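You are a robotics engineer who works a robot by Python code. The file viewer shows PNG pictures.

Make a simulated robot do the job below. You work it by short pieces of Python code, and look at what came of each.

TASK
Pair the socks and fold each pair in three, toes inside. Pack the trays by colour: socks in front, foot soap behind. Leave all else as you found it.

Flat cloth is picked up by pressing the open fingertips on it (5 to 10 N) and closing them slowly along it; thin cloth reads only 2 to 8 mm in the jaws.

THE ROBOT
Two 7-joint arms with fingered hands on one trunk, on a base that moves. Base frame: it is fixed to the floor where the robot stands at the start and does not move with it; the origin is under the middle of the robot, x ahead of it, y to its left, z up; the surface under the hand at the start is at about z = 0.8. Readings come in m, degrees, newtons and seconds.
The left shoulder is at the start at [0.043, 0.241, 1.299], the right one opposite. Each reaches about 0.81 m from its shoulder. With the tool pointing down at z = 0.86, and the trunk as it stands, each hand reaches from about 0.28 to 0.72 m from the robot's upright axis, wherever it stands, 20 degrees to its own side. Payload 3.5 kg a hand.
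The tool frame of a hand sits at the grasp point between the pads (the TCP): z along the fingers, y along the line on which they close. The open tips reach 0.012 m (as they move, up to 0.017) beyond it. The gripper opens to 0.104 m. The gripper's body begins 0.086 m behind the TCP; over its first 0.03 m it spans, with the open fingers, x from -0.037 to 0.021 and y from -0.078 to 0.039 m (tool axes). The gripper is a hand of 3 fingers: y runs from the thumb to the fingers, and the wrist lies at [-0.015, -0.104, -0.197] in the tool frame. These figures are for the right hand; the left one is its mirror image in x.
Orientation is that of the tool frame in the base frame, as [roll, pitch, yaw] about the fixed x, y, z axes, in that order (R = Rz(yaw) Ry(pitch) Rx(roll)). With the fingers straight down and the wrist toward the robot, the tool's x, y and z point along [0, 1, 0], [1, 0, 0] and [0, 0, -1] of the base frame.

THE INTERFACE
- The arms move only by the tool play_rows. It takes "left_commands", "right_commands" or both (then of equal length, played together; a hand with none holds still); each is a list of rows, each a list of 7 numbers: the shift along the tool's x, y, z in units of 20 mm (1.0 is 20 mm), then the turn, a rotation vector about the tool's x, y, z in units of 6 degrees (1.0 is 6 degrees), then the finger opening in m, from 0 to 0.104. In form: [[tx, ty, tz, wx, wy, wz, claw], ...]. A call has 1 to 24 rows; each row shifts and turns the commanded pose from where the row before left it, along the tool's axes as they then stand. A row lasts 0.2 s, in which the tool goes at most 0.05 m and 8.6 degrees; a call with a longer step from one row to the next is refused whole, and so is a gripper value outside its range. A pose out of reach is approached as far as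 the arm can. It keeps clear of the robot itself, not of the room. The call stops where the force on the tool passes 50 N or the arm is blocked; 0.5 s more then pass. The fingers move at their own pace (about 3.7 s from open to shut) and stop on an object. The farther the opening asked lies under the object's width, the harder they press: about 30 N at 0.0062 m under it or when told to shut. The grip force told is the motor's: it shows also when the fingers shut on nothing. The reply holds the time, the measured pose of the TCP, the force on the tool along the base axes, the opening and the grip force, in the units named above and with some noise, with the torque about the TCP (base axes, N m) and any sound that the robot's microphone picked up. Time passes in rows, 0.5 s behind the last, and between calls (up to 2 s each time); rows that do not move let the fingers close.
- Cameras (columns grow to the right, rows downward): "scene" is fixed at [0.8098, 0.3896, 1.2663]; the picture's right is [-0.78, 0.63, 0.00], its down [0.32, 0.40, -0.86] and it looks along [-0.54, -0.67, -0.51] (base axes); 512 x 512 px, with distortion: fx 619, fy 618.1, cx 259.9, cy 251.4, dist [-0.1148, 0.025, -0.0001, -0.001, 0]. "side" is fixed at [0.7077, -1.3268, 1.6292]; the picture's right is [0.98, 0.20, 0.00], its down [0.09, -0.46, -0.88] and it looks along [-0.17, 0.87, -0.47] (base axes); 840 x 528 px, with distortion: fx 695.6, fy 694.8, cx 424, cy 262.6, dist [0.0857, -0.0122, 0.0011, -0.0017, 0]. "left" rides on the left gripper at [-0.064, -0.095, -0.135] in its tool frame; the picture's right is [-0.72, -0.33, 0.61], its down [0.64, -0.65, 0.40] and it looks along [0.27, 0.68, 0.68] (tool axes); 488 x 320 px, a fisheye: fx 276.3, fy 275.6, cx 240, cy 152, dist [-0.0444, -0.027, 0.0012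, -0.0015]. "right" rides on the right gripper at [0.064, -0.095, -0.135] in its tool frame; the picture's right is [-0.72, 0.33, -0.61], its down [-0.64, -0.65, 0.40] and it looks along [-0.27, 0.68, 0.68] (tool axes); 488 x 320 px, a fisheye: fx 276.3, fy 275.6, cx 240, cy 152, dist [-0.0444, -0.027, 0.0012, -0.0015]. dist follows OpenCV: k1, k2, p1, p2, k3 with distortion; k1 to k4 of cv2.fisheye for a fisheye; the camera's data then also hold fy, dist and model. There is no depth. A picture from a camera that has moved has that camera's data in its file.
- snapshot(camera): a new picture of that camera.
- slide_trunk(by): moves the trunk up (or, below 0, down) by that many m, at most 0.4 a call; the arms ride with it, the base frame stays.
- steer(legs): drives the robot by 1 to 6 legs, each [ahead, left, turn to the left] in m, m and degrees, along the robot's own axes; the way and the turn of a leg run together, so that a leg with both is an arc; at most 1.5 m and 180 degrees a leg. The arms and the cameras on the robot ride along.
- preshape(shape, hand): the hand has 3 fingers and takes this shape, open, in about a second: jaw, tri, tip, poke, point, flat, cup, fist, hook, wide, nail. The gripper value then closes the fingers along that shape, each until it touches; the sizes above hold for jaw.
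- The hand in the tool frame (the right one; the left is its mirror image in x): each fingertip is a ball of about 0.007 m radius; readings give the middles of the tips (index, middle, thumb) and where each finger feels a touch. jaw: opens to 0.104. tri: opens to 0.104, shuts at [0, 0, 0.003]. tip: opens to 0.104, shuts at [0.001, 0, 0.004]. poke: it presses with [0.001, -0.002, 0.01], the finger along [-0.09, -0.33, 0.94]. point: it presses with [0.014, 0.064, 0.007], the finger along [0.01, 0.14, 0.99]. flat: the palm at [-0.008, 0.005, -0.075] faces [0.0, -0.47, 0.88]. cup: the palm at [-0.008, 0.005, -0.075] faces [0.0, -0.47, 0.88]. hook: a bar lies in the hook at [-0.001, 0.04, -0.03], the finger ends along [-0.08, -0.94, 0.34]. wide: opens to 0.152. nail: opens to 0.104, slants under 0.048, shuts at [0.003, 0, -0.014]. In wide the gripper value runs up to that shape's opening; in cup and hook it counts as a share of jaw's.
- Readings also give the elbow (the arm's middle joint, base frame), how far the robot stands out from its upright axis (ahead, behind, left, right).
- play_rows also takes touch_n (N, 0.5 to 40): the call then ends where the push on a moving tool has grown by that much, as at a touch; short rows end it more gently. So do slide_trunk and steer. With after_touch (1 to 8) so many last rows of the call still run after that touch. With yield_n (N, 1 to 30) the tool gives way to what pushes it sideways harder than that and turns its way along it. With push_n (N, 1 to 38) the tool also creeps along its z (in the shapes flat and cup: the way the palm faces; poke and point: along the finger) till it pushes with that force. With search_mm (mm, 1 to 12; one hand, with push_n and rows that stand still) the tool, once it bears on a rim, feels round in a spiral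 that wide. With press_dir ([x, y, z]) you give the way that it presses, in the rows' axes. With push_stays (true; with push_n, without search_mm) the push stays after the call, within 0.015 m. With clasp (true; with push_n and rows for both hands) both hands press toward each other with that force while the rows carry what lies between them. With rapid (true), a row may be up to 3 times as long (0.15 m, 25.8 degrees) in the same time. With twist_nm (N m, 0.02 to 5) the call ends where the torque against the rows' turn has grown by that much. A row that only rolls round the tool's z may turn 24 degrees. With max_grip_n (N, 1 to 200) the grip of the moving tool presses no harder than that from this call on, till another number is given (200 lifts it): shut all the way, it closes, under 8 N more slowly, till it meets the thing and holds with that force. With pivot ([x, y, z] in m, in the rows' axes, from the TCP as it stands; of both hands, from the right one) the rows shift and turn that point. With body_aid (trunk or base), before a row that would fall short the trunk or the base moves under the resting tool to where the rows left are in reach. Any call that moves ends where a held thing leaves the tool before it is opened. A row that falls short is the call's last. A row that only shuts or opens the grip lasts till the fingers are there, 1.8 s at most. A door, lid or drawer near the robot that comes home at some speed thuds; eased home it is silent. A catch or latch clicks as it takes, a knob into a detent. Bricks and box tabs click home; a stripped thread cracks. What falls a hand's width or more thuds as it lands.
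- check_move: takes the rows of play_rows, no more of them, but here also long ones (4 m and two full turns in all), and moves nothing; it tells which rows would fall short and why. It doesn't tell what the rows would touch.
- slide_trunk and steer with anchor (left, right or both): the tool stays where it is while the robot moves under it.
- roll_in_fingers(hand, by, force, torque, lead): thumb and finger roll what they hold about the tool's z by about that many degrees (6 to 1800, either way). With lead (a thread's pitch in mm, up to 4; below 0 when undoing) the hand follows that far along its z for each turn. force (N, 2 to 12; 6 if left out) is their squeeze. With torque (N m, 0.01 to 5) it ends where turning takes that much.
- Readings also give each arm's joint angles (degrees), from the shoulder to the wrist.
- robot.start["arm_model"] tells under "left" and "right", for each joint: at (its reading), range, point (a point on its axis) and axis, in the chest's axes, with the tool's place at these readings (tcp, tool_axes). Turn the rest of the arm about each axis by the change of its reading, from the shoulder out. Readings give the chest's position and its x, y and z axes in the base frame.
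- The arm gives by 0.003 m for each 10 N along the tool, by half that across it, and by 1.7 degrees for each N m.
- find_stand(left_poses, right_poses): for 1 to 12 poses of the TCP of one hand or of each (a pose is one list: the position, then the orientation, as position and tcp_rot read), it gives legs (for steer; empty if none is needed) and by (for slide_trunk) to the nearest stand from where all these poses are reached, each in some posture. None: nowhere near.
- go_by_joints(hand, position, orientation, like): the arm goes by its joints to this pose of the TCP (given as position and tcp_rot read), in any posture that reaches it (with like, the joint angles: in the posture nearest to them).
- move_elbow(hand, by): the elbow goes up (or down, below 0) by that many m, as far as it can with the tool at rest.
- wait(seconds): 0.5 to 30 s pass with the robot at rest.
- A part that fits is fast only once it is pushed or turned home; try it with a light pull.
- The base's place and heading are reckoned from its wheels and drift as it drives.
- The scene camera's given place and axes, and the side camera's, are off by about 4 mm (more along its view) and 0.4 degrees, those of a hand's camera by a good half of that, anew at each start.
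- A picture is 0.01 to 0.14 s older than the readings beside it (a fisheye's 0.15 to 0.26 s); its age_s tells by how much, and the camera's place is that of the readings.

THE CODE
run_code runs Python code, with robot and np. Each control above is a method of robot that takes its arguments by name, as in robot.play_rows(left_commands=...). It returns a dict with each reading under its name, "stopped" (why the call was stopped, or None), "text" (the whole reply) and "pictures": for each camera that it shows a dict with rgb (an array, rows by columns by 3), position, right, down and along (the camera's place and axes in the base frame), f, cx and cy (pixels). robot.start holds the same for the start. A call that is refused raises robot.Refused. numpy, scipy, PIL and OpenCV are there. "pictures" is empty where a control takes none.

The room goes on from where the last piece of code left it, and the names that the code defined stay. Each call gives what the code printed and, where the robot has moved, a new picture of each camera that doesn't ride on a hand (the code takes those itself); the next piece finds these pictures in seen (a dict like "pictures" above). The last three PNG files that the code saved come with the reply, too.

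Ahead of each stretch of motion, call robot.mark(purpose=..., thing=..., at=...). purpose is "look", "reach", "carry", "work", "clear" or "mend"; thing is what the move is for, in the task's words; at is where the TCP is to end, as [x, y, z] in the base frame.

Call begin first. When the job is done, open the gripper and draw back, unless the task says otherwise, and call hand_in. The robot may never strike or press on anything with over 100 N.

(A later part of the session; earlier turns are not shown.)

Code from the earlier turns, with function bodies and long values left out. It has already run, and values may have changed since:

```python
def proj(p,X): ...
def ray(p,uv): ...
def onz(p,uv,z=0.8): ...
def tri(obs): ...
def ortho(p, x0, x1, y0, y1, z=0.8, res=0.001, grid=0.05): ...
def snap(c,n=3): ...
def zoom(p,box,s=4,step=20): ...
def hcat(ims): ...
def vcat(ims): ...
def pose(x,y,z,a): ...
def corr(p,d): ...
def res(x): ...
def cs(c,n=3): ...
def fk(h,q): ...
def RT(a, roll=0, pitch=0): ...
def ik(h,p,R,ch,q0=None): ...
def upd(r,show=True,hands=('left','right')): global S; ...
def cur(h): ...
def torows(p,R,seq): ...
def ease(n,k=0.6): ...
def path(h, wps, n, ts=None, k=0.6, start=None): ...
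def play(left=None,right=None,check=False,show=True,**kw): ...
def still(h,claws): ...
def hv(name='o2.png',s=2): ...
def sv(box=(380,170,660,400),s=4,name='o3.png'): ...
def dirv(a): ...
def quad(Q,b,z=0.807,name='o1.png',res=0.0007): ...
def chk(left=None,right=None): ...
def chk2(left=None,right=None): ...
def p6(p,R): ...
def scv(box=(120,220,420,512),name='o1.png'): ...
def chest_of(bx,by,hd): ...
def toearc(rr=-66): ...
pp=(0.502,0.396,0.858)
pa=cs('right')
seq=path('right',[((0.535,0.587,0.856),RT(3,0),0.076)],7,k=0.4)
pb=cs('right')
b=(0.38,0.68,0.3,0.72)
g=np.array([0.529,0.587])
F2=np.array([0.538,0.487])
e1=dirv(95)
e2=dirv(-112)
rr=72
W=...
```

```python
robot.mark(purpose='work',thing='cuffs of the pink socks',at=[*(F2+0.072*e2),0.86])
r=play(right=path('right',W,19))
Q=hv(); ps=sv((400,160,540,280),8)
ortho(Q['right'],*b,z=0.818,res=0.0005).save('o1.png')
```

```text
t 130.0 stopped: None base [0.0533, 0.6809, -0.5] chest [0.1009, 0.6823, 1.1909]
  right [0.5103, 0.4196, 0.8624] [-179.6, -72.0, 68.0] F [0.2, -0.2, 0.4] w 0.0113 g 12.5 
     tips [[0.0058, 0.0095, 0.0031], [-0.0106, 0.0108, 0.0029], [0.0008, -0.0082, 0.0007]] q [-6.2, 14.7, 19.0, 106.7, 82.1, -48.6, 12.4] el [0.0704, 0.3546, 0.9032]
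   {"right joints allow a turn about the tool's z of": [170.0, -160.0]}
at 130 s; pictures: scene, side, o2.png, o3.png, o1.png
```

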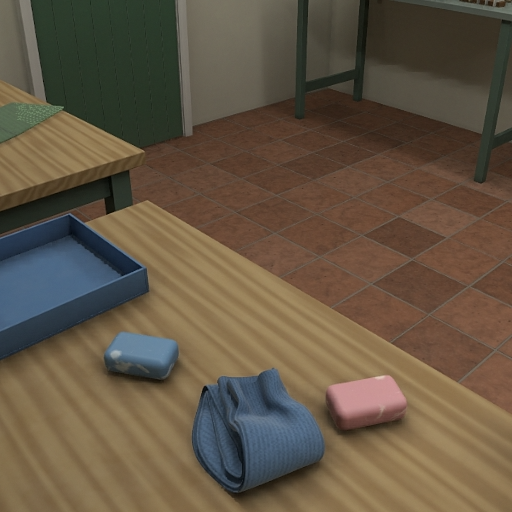

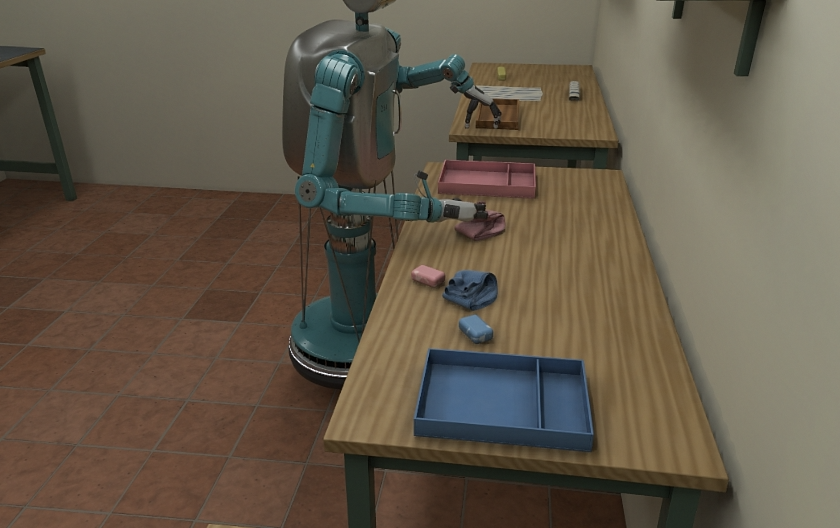

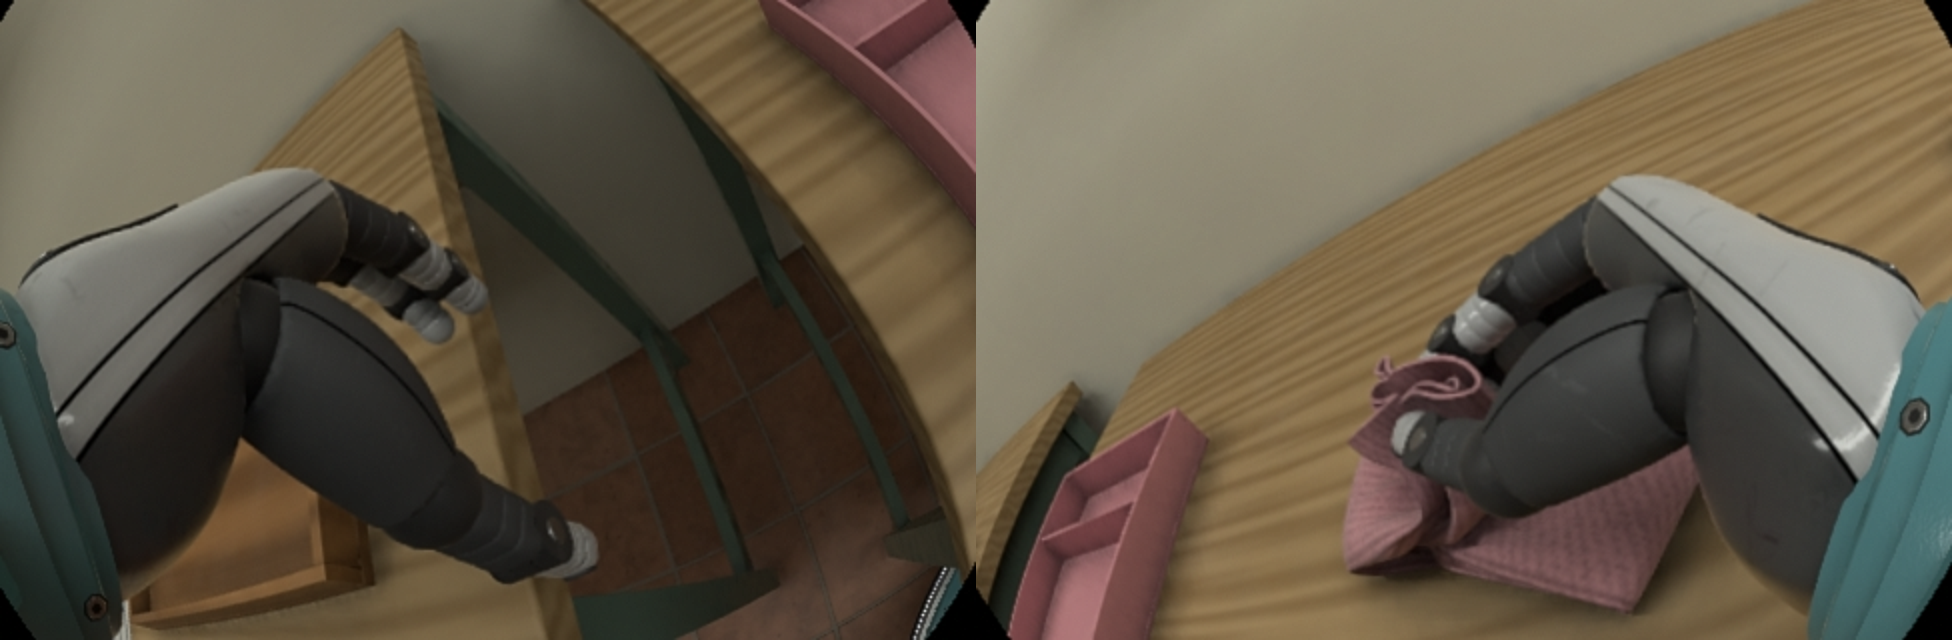

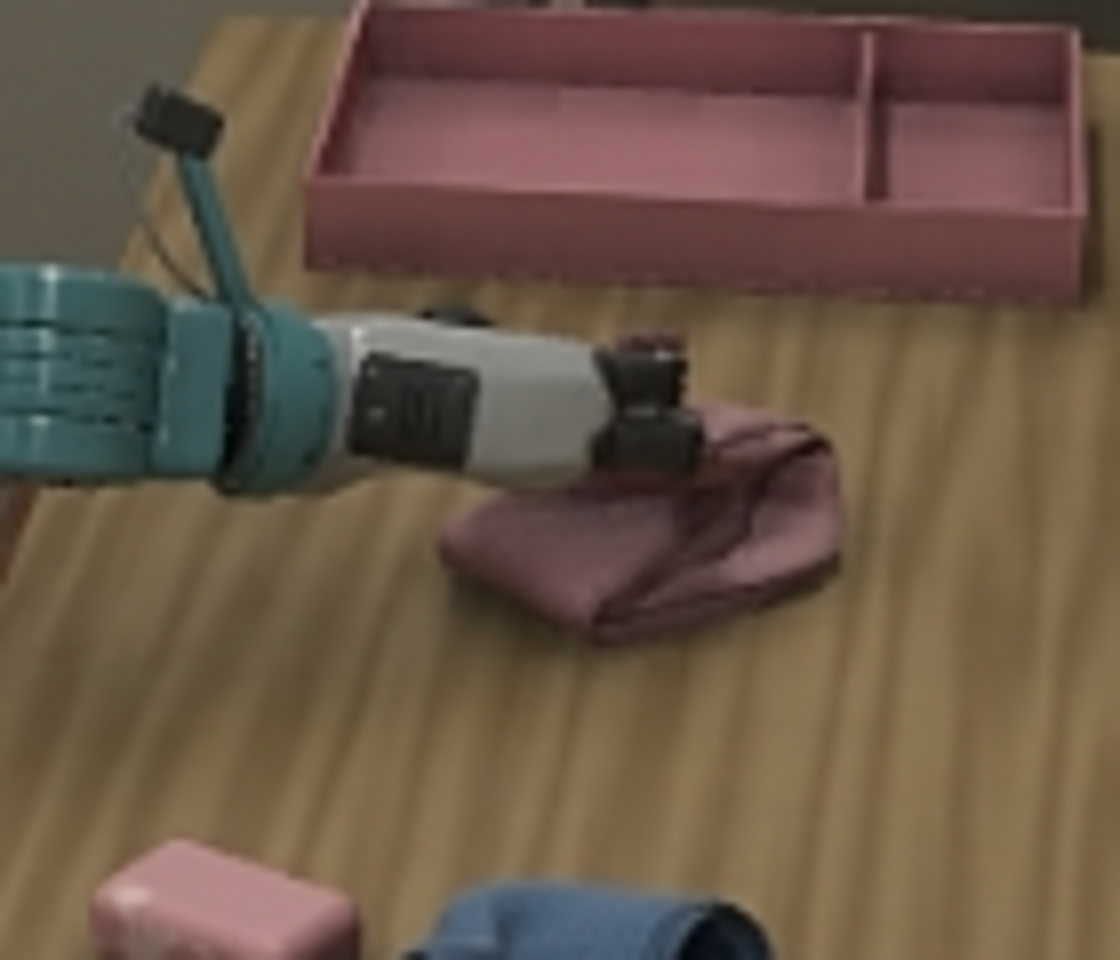

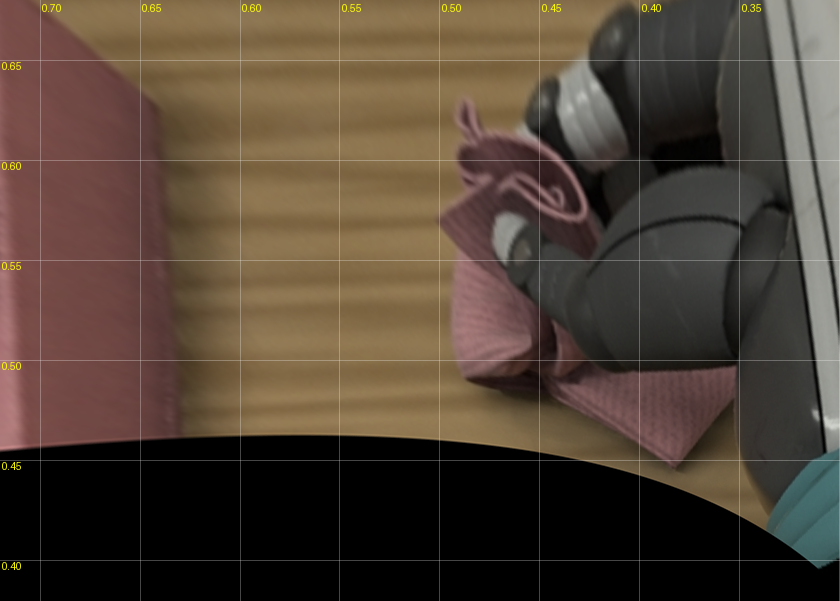

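```python
pp=(0.508,0.409,0.858)
r=play(right=path('right',[(pp,RT(-22,73),0)],3))
robot.mark(purpose='clear',thing='cuffs of the pink socks',at=list(pp))
r=play(right=still('right',[0.03,0.104]))
pa=cs('right'); ps0=sv((400,160,540,280),8,name='o1.png')
robot.mark(purpose='reach',thing='folded pink socks',at=[0.52,0.42,0.812])
seq=path('right',[((0.512,0.412,0.885),RT(-22,52),0.104),((0.522,0.422,0.888),RT(-22,0),0.104)],12,[0.3,1],k=0.4); chk2(right=seq)
r=play(right=seq)
pb=cs('right'); ps=sv((400,160,540,280),8)
hcat([zoom(p_,(0,0,488,320),2,20) for p_ in (pa,pb)]).save('o2.png')
b=(0.4,0.65,0.3,0.55)
hcat([ortho(p_,*b,z=0.818,res=0.0005) for p_ in (pa,pb,ps)]).save('o1.png')
```

```text
t 131.1 stopped: None base [0.0533, 0.6809, -0.5] chest [0.1009, 0.6822, 1.1909]
  right [0.5068, 0.4094, 0.8577] [-179.0, -73.2, 67.0] F [-0.3, 0.8, -0.8] w 0.0113 g 11.9 
     tips [[0.0058, 0.0095, 0.0031], [-0.0106, 0.0108, 0.0029], [0.0008, -0.0082, 0.0007]] q [-6.4, 14.7, 20.4, 104.6, 85.4, -49.1, 9.6] el [0.0713, 0.3552, 0.9012]
   {"right joints allow a turn about the tool's z of": [170.0, -160.0]}
t 133.8 stopped: None base [0.0533, 0.6809, -0.5] chest [0.1009, 0.6822, 1.1909]
  right [0.5069, 0.4095, 0.8579] [-178.9, -73.1, 67.0] F [0.3, -0.3, -0.6] w 0.0944 g 0.0 
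     tips [[0.0058, 0.0584, 0.0031], [-0.0113, 0.0593, 0.0041], [0.0004, -0.0588, 0.0002]] q [-6.4, 14.8, 20.4, 104.7, 85.3, -49.1, 9.7] el [0.0713, 0.3552, 0.9012]
   {'left_mean force': [-0.05, 0.03, 0.01], 'right_mean force': [-0.12, 0.09, -0.15], "right joints allow a turn about the tool's z of": [170.0, -160.0]}
7.4 every row is in reach
t 137.6 stopped: None base [0.0533, 0.6808, -0.5] chest [0.1009, 0.6822, 1.1909]
  right [0.523, 0.42, 0.8887] [179.5, 0.0, 67.7] F [-0.6, 0.1, -1.4] w 0.0943 g 0.0 
     tips [[0.0058, 0.0584, 0.0031], [-0.0113, 0.0593, 0.0041], [0.0004, -0.0588, 0.0002]] q [25.5, 27.3, -20.4, 125.2, 6.3, -104.0, 46.9] el [0.224, 0.3127, 0.9377]
   {"right joints allow a turn about the tool's z of": [20.0, -240.0]}
at 139 s; pictures: scene, side, o3.png, o2.png, o1.png
```

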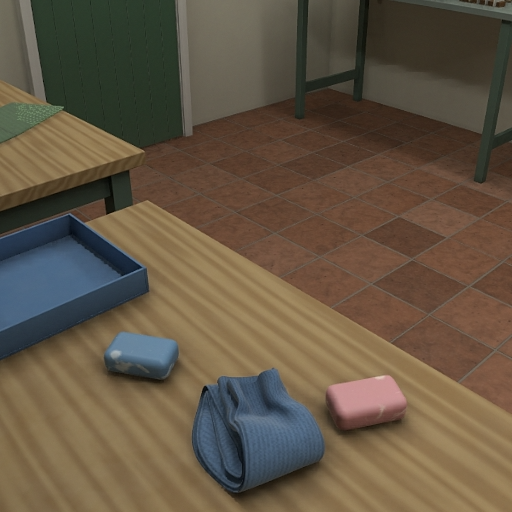

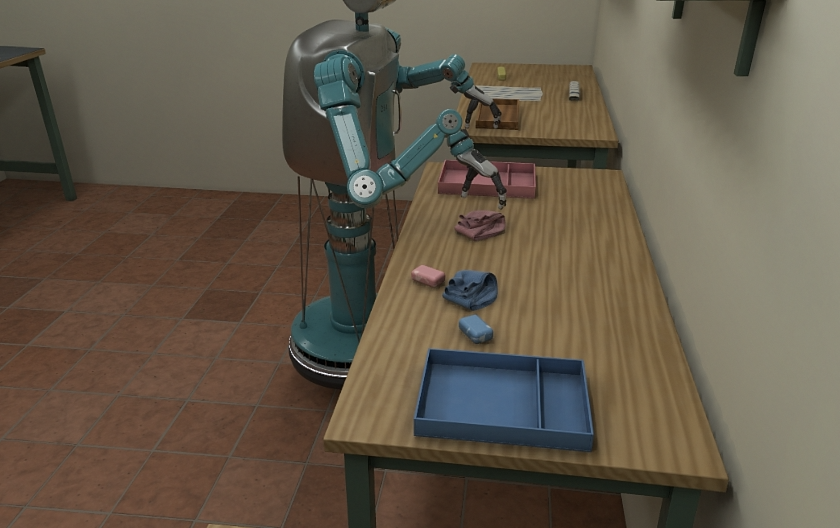

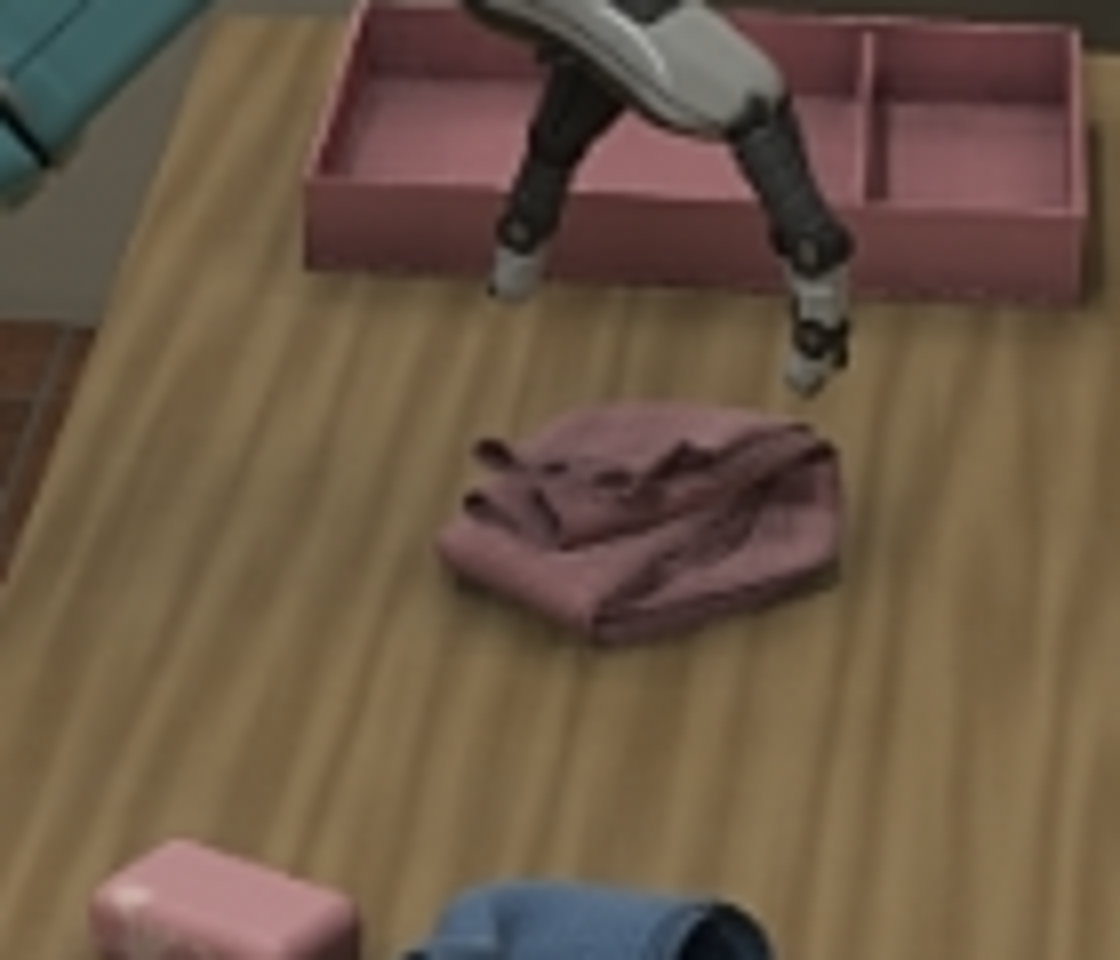

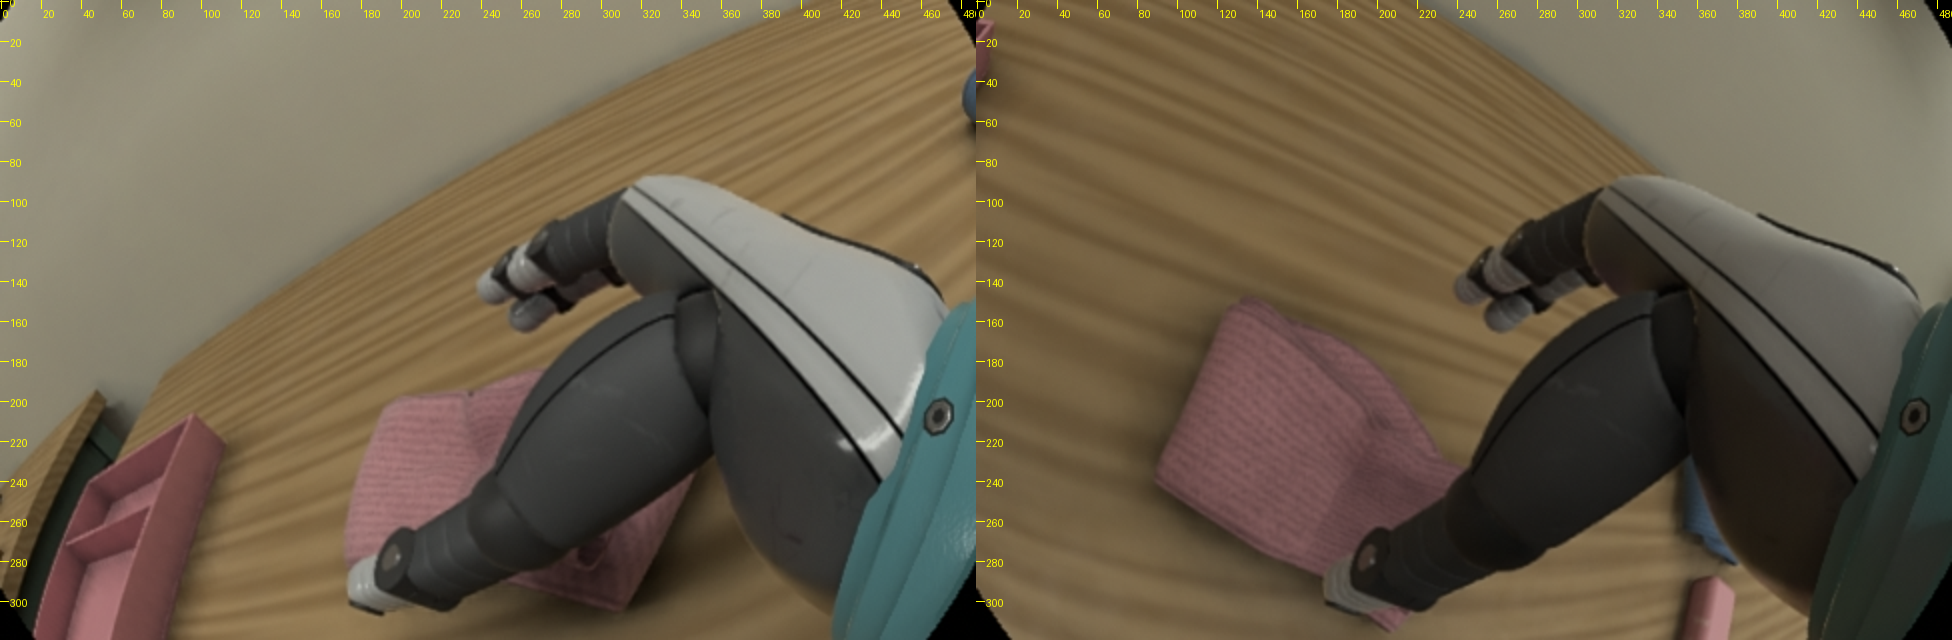

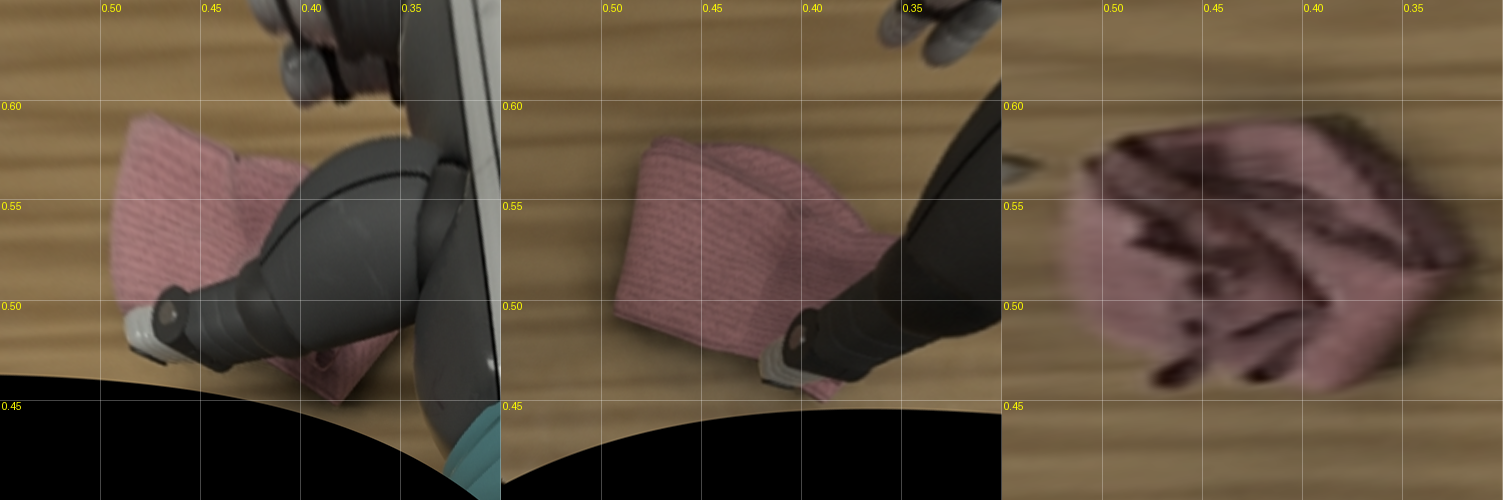

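```python
g=np.array([0.521,0.421])
r=play(right=path('right',[((*g,0.82),RT(-21),0.104)],5))
r=play(right=still('right',[0.104]*4),push_n=4)
hv('o1.png')
r=play(right=still('right',[0.092,0.084,0.076,0.068,0.06]),push_n=4,max_grip_n=8)
Q=hv(); ps=sv((400,160,540,280),8)
```

```text
t 142.0 stopped: None base [0.0533, 0.6809, -0.5] chest [0.1009, 0.6822, 1.1909]
  right [0.5203, 0.4223, 0.8178] [-179.7, 0.1, 69.0] F [-0.2, 0.4, -0.3] w 0.0943 g 0.0 
     tips [[0.0058, 0.0584, 0.0031], [-0.0113, 0.0593, 0.0041], [0.0004, -0.0588, 0.0002]] q [18.1, 27.5, -22.1, 118.5, 2.9, -90.8, 48.0] el [0.1906, 0.3124, 0.9265]
   {"right joints allow a turn about the tool's z of": [70.0, -230.0]}
t 143.2 stopped: None base [0.0533, 0.6809, -0.5] chest [0.1008, 0.6823, 1.191]
  right [0.5204, 0.422, 0.8133] [-179.7, 0.1, 69.0] F [-0.5, 0.1, 1.6] w 0.0943 g 0.0 
     tips [[0.0058, 0.0584, 0.0031], [-0.0113, 0.0593, 0.0041], [0.0004, -0.0588, 0.0002]] q [17.5, 27.4, -22.3, 117.8, 2.5, -89.7, 48.3] el [0.1865, 0.3109, 0.9226]
   {'left_mean force': [-0.06, 0.22, 0.1], 'right_mean force': [0.34, -0.05, 0.53], "right joints allow a turn about the tool's z of": [70.0, -230.0]}
t 146.4 stopped: None base [0.0533, 0.6808, -0.5] chest [0.1008, 0.6823, 1.1909]
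  right [0.5207, 0.4205, 0.8116] [-180.0, 0.1, 69.0] F [0.9, -0.3, 3.1] w 0.0504 g 0.3 
     tips [[0.0049, 0.0321, 0.0044], [-0.0113, 0.0372, 0.0043], [0.0003, -0.0283, 0.0034]] q [17.4, 27.4, -22.4, 117.6, 2.2, -89.3, 48.4] el [0.1865, 0.3109, 0.9226]
   {'left_mean force': [0.04, -0.08, -0.04], 'right_mean force': [0.62, -0.5, 3.03], 'right_touch': [[0.0089, 0.0336, 0.0115], [-0.0081, 0.0356, 0.0123], [0.0037, -0.032, 0.012]], "right joints allow a turn about the tool's z of": [70.0, -230.0]}
at 147 s; pictures: scene, side, o1.png, o2.png, o3.png
```

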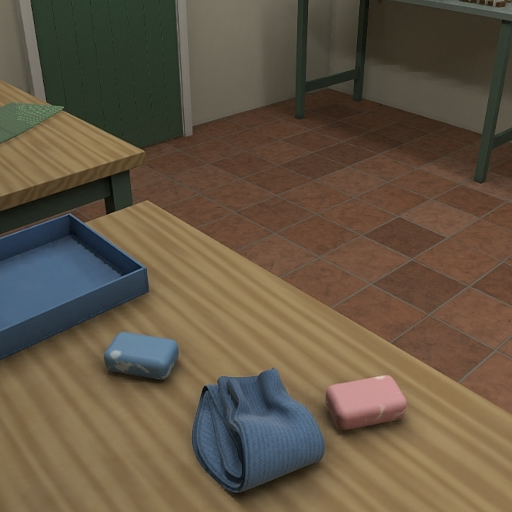

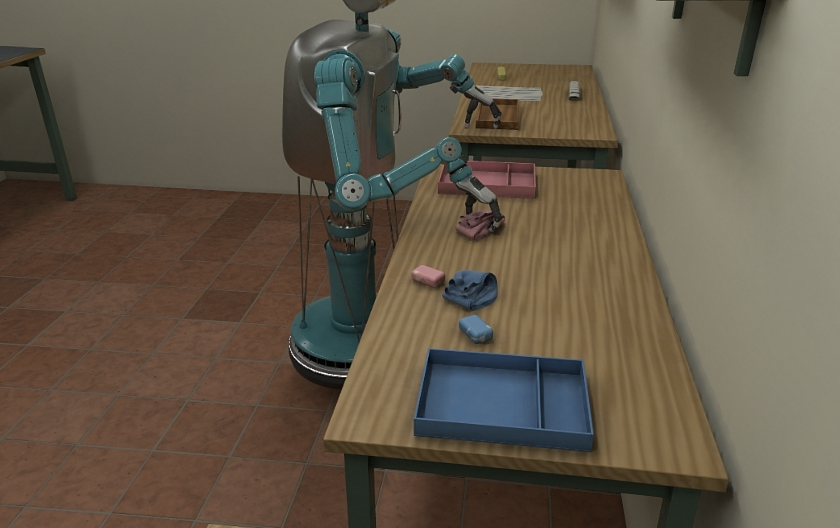

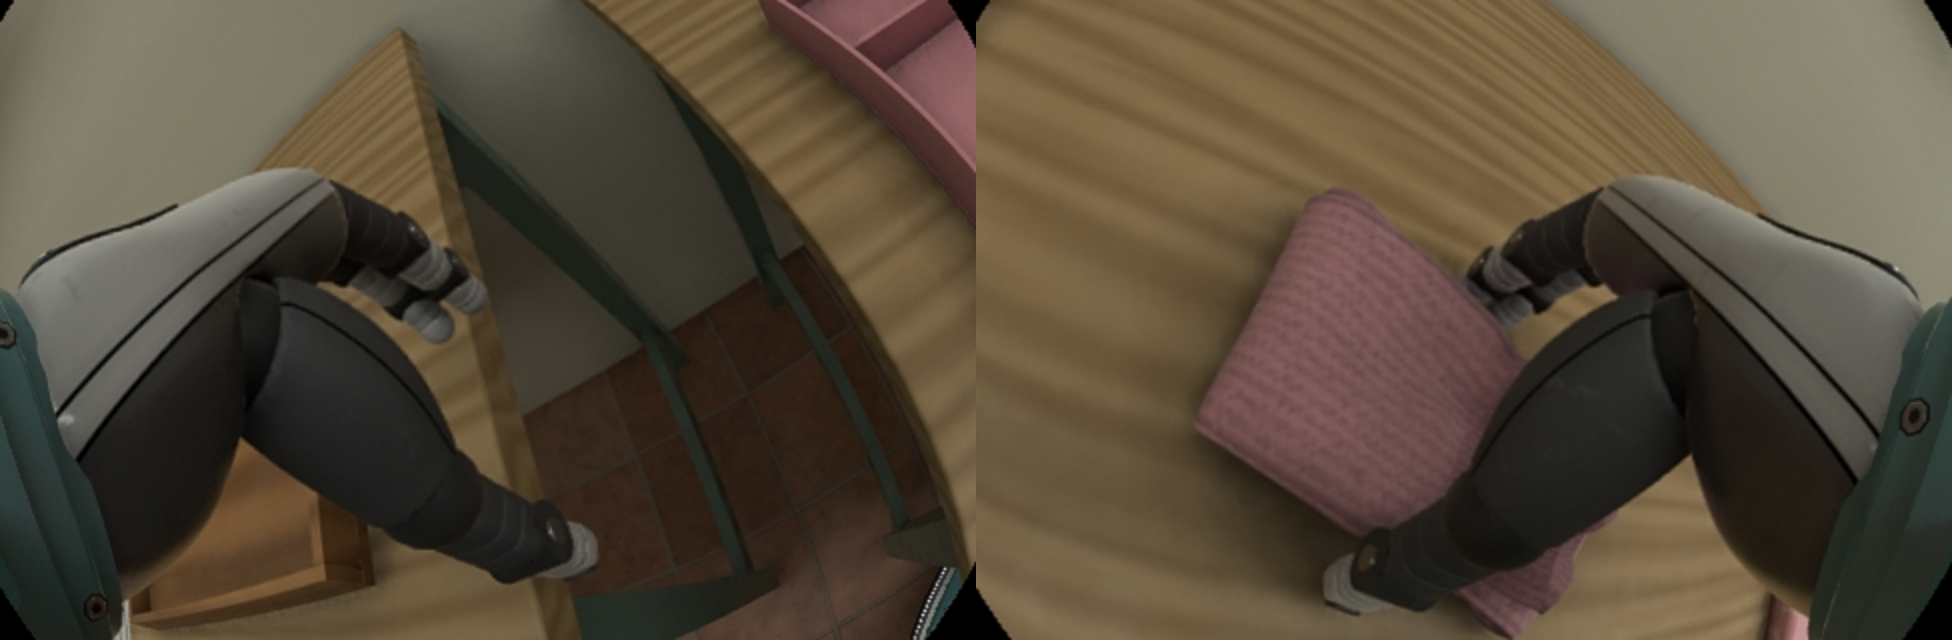

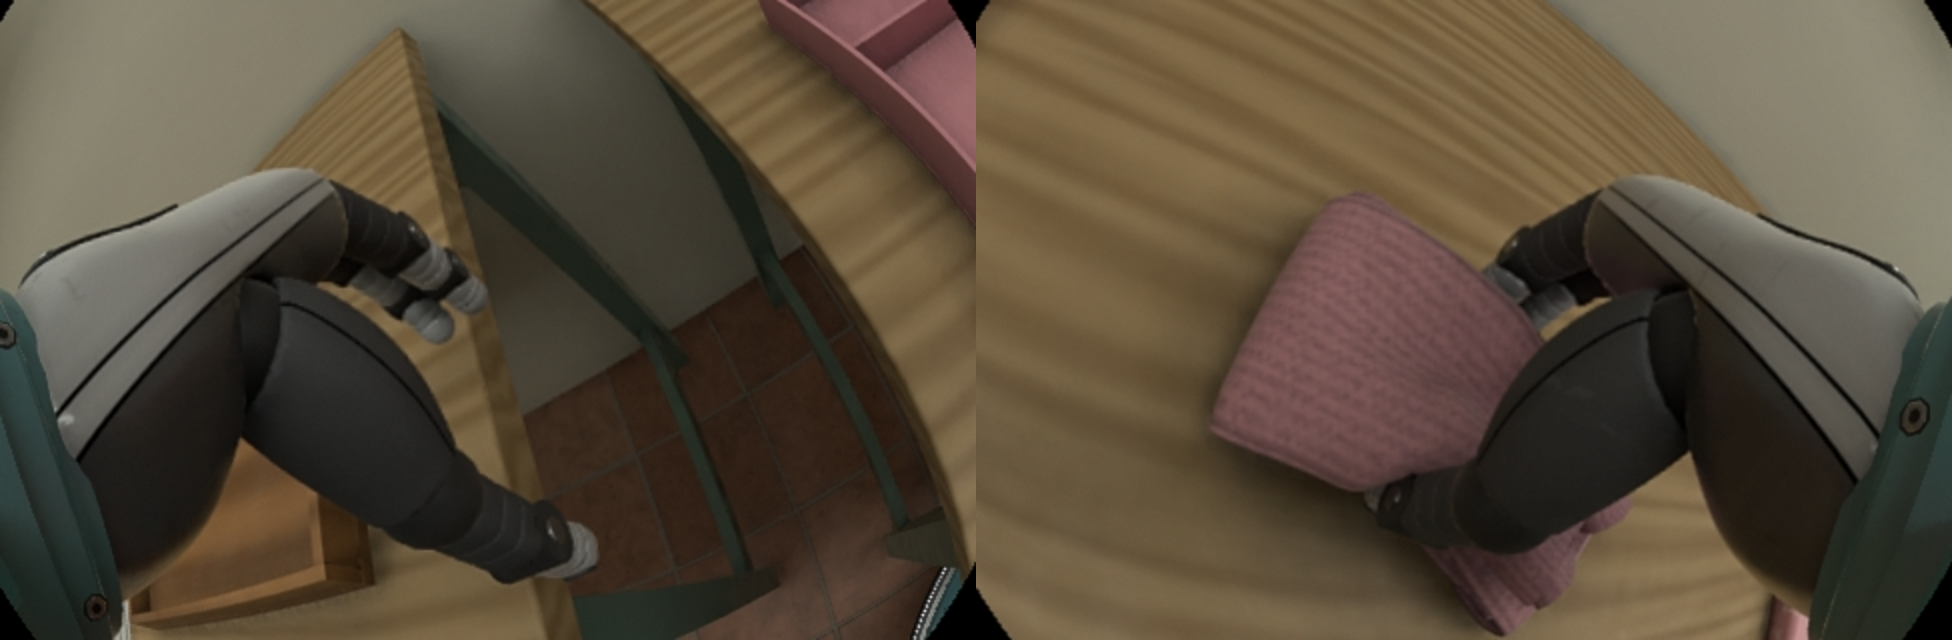

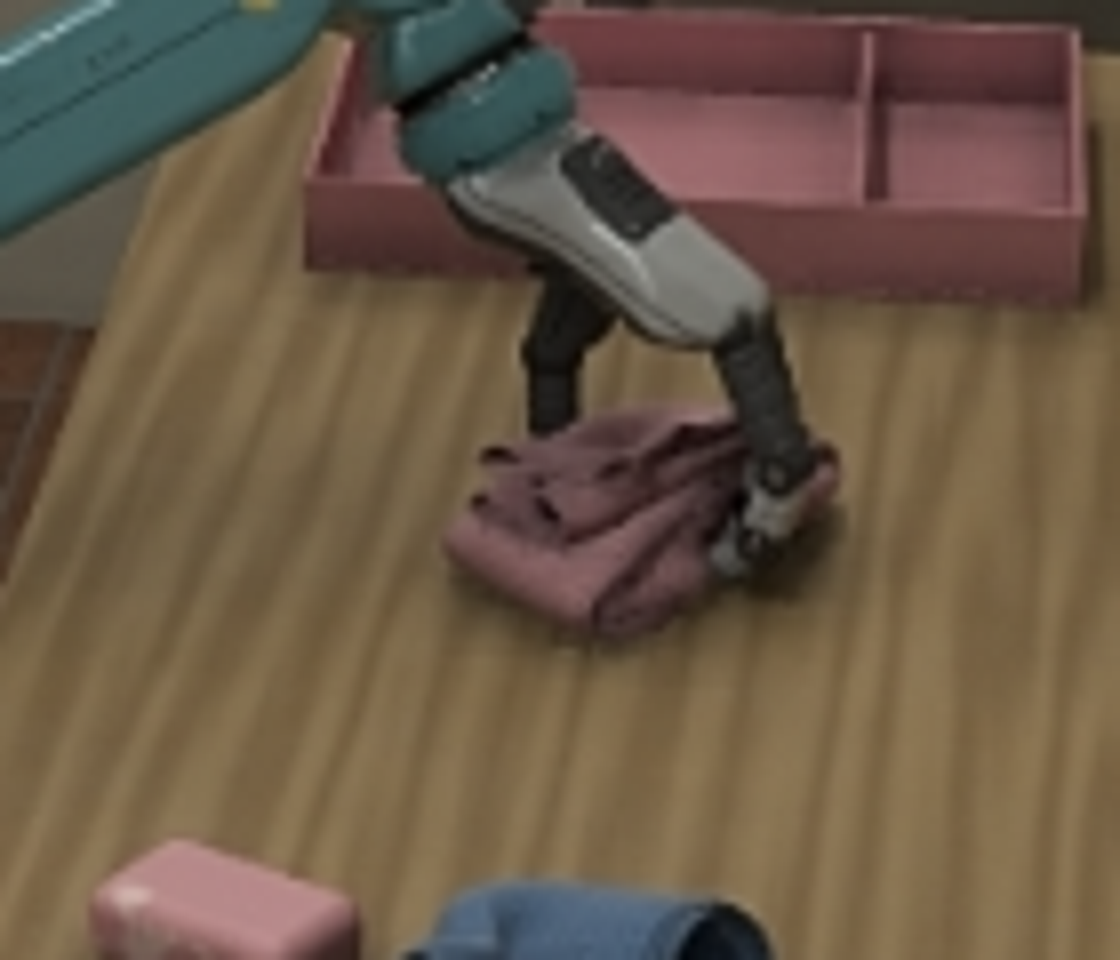

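```python
r=play(right=still('right',[0.044,0.036,0.028,0.028]),push_n=3,max_grip_n=5)
Q=hv(); ps=sv((400,160,540,280),8)
```

```text
t 147.9 stopped: None base [0.0533, 0.6808, -0.5] chest [0.1008, 0.6823, 1.191]
  right [0.5207, 0.4204, 0.8119] [-179.9, 0.0, 69.0] F [0.4, -0.3, 3.0] w 0.0354 g 5.1 
     tips [[0.0066, 0.0252, 0.004], [-0.0109, 0.0278, 0.004], [0.0006, -0.0198, 0.0023]] q [17.4, 27.4, -22.4, 117.6, 2.3, -89.3, 48.4] el [0.1865, 0.3109, 0.9226]
   {'left_mean force': [0.19, 0.1, 0.06], 'right_mean force': [0.68, -0.14, 3.29], 'right_touch': [[0.0104, 0.0258, 0.0118], None, None], "right joints allow a turn about the tool's z of": [70.0, -230.0]}
at 148 s; pictures: scene, side, o2.png, o3.png
```

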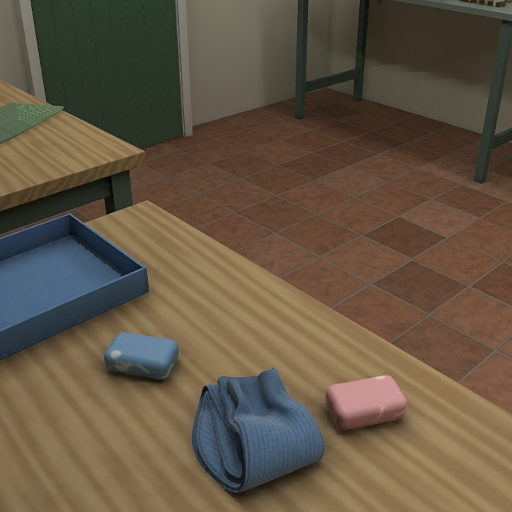

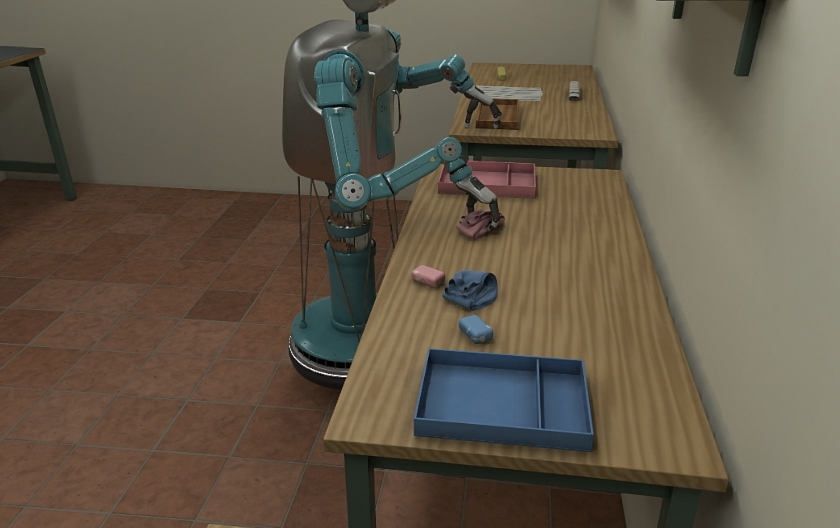

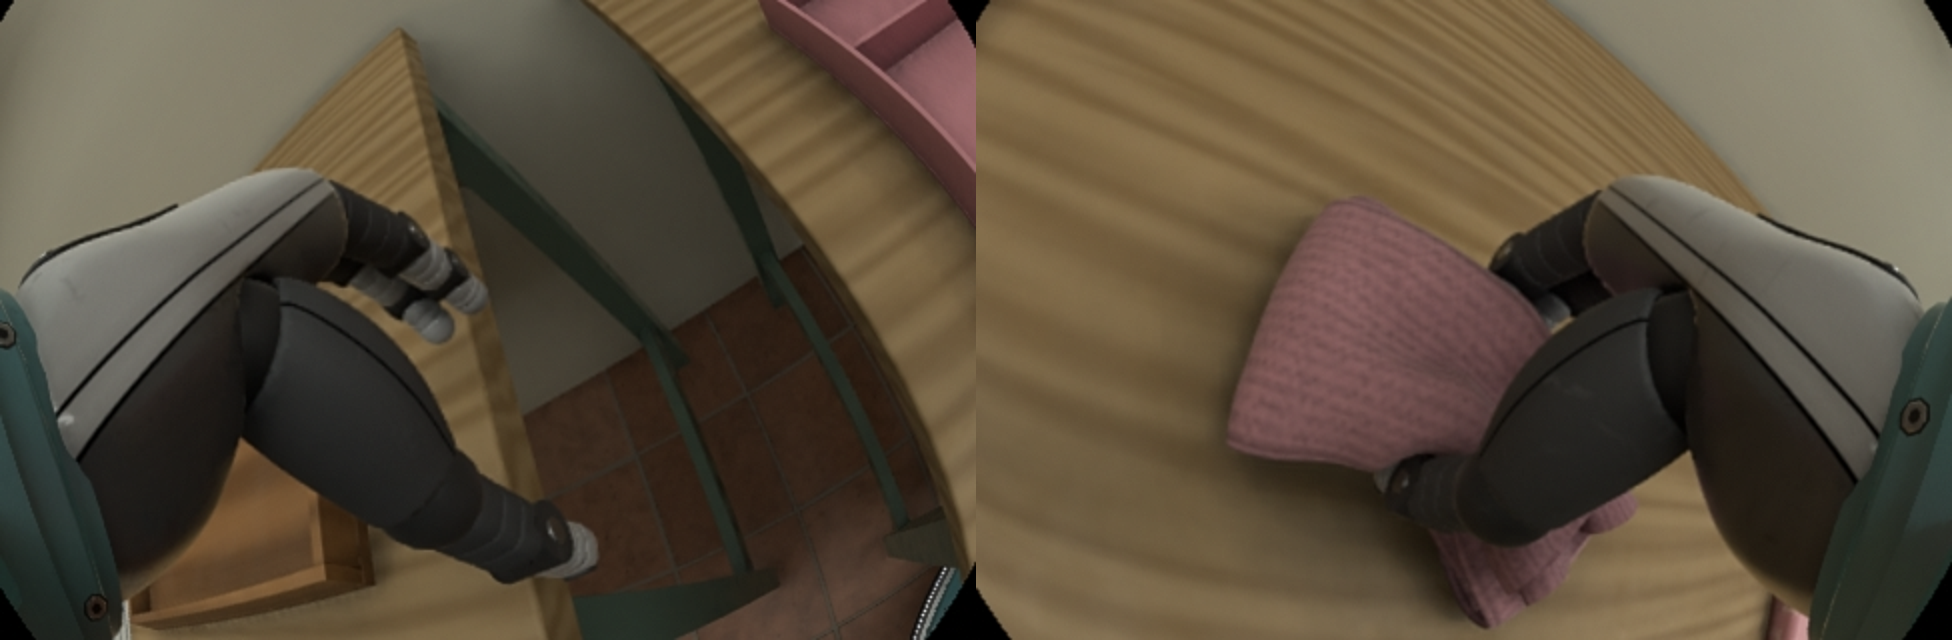

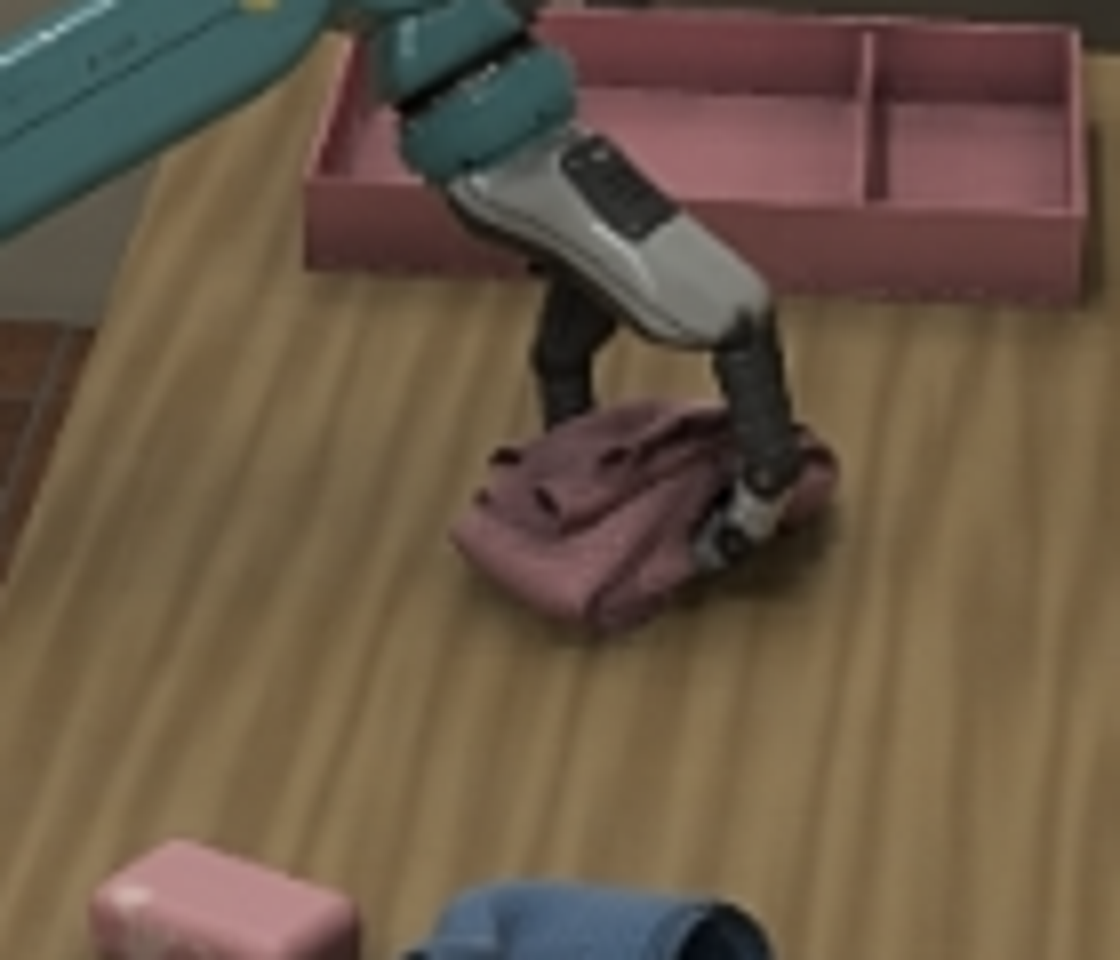

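```python
tp=np.array([0.452,0.757])
robot.mark(purpose='carry',thing='folded pink socks',at=[*tp,0.82])
r=play(right=path('right',[((0.519,0.43,0.875),RT(-15),0.028)],6,k=0.5))
Q=hv(); ps=sv((400,140,560,280),7)
for a in [3.6,93.6]:
    chk2(right=path('right',[((0.51,0.53,0.895),RT(a*.3),0.028),((*tp,0.892),RT(a),0.028),((*tp,0.82),RT(a),0.028)],22))
```

```text
t 149.7 stopped: None base [0.0533, 0.6809, -0.5] chest [0.1009, 0.6822, 1.1909]
  right [0.5172, 0.4298, 0.8734] [-179.9, 0.0, 75.2] F [0.2, 0.2, -0.3] w 0.0235 g 0.7 
     tips [[0.006, 0.02, 0.0043], [-0.0114, 0.0214, 0.0042], [0.0, -0.0181, 0.0033]] q [22.7, 28.7, -20.2, 125.6, 9.8, -98.6, 42.6] el [0.2116, 0.3053, 0.9356]
   {"right joints allow a turn about the tool's z of": [60.0, -230.0]}
3.1 every row is in reach
7.4 every row is in reach
at 150 s; pictures: scene, side, o2.png, o3.png
```

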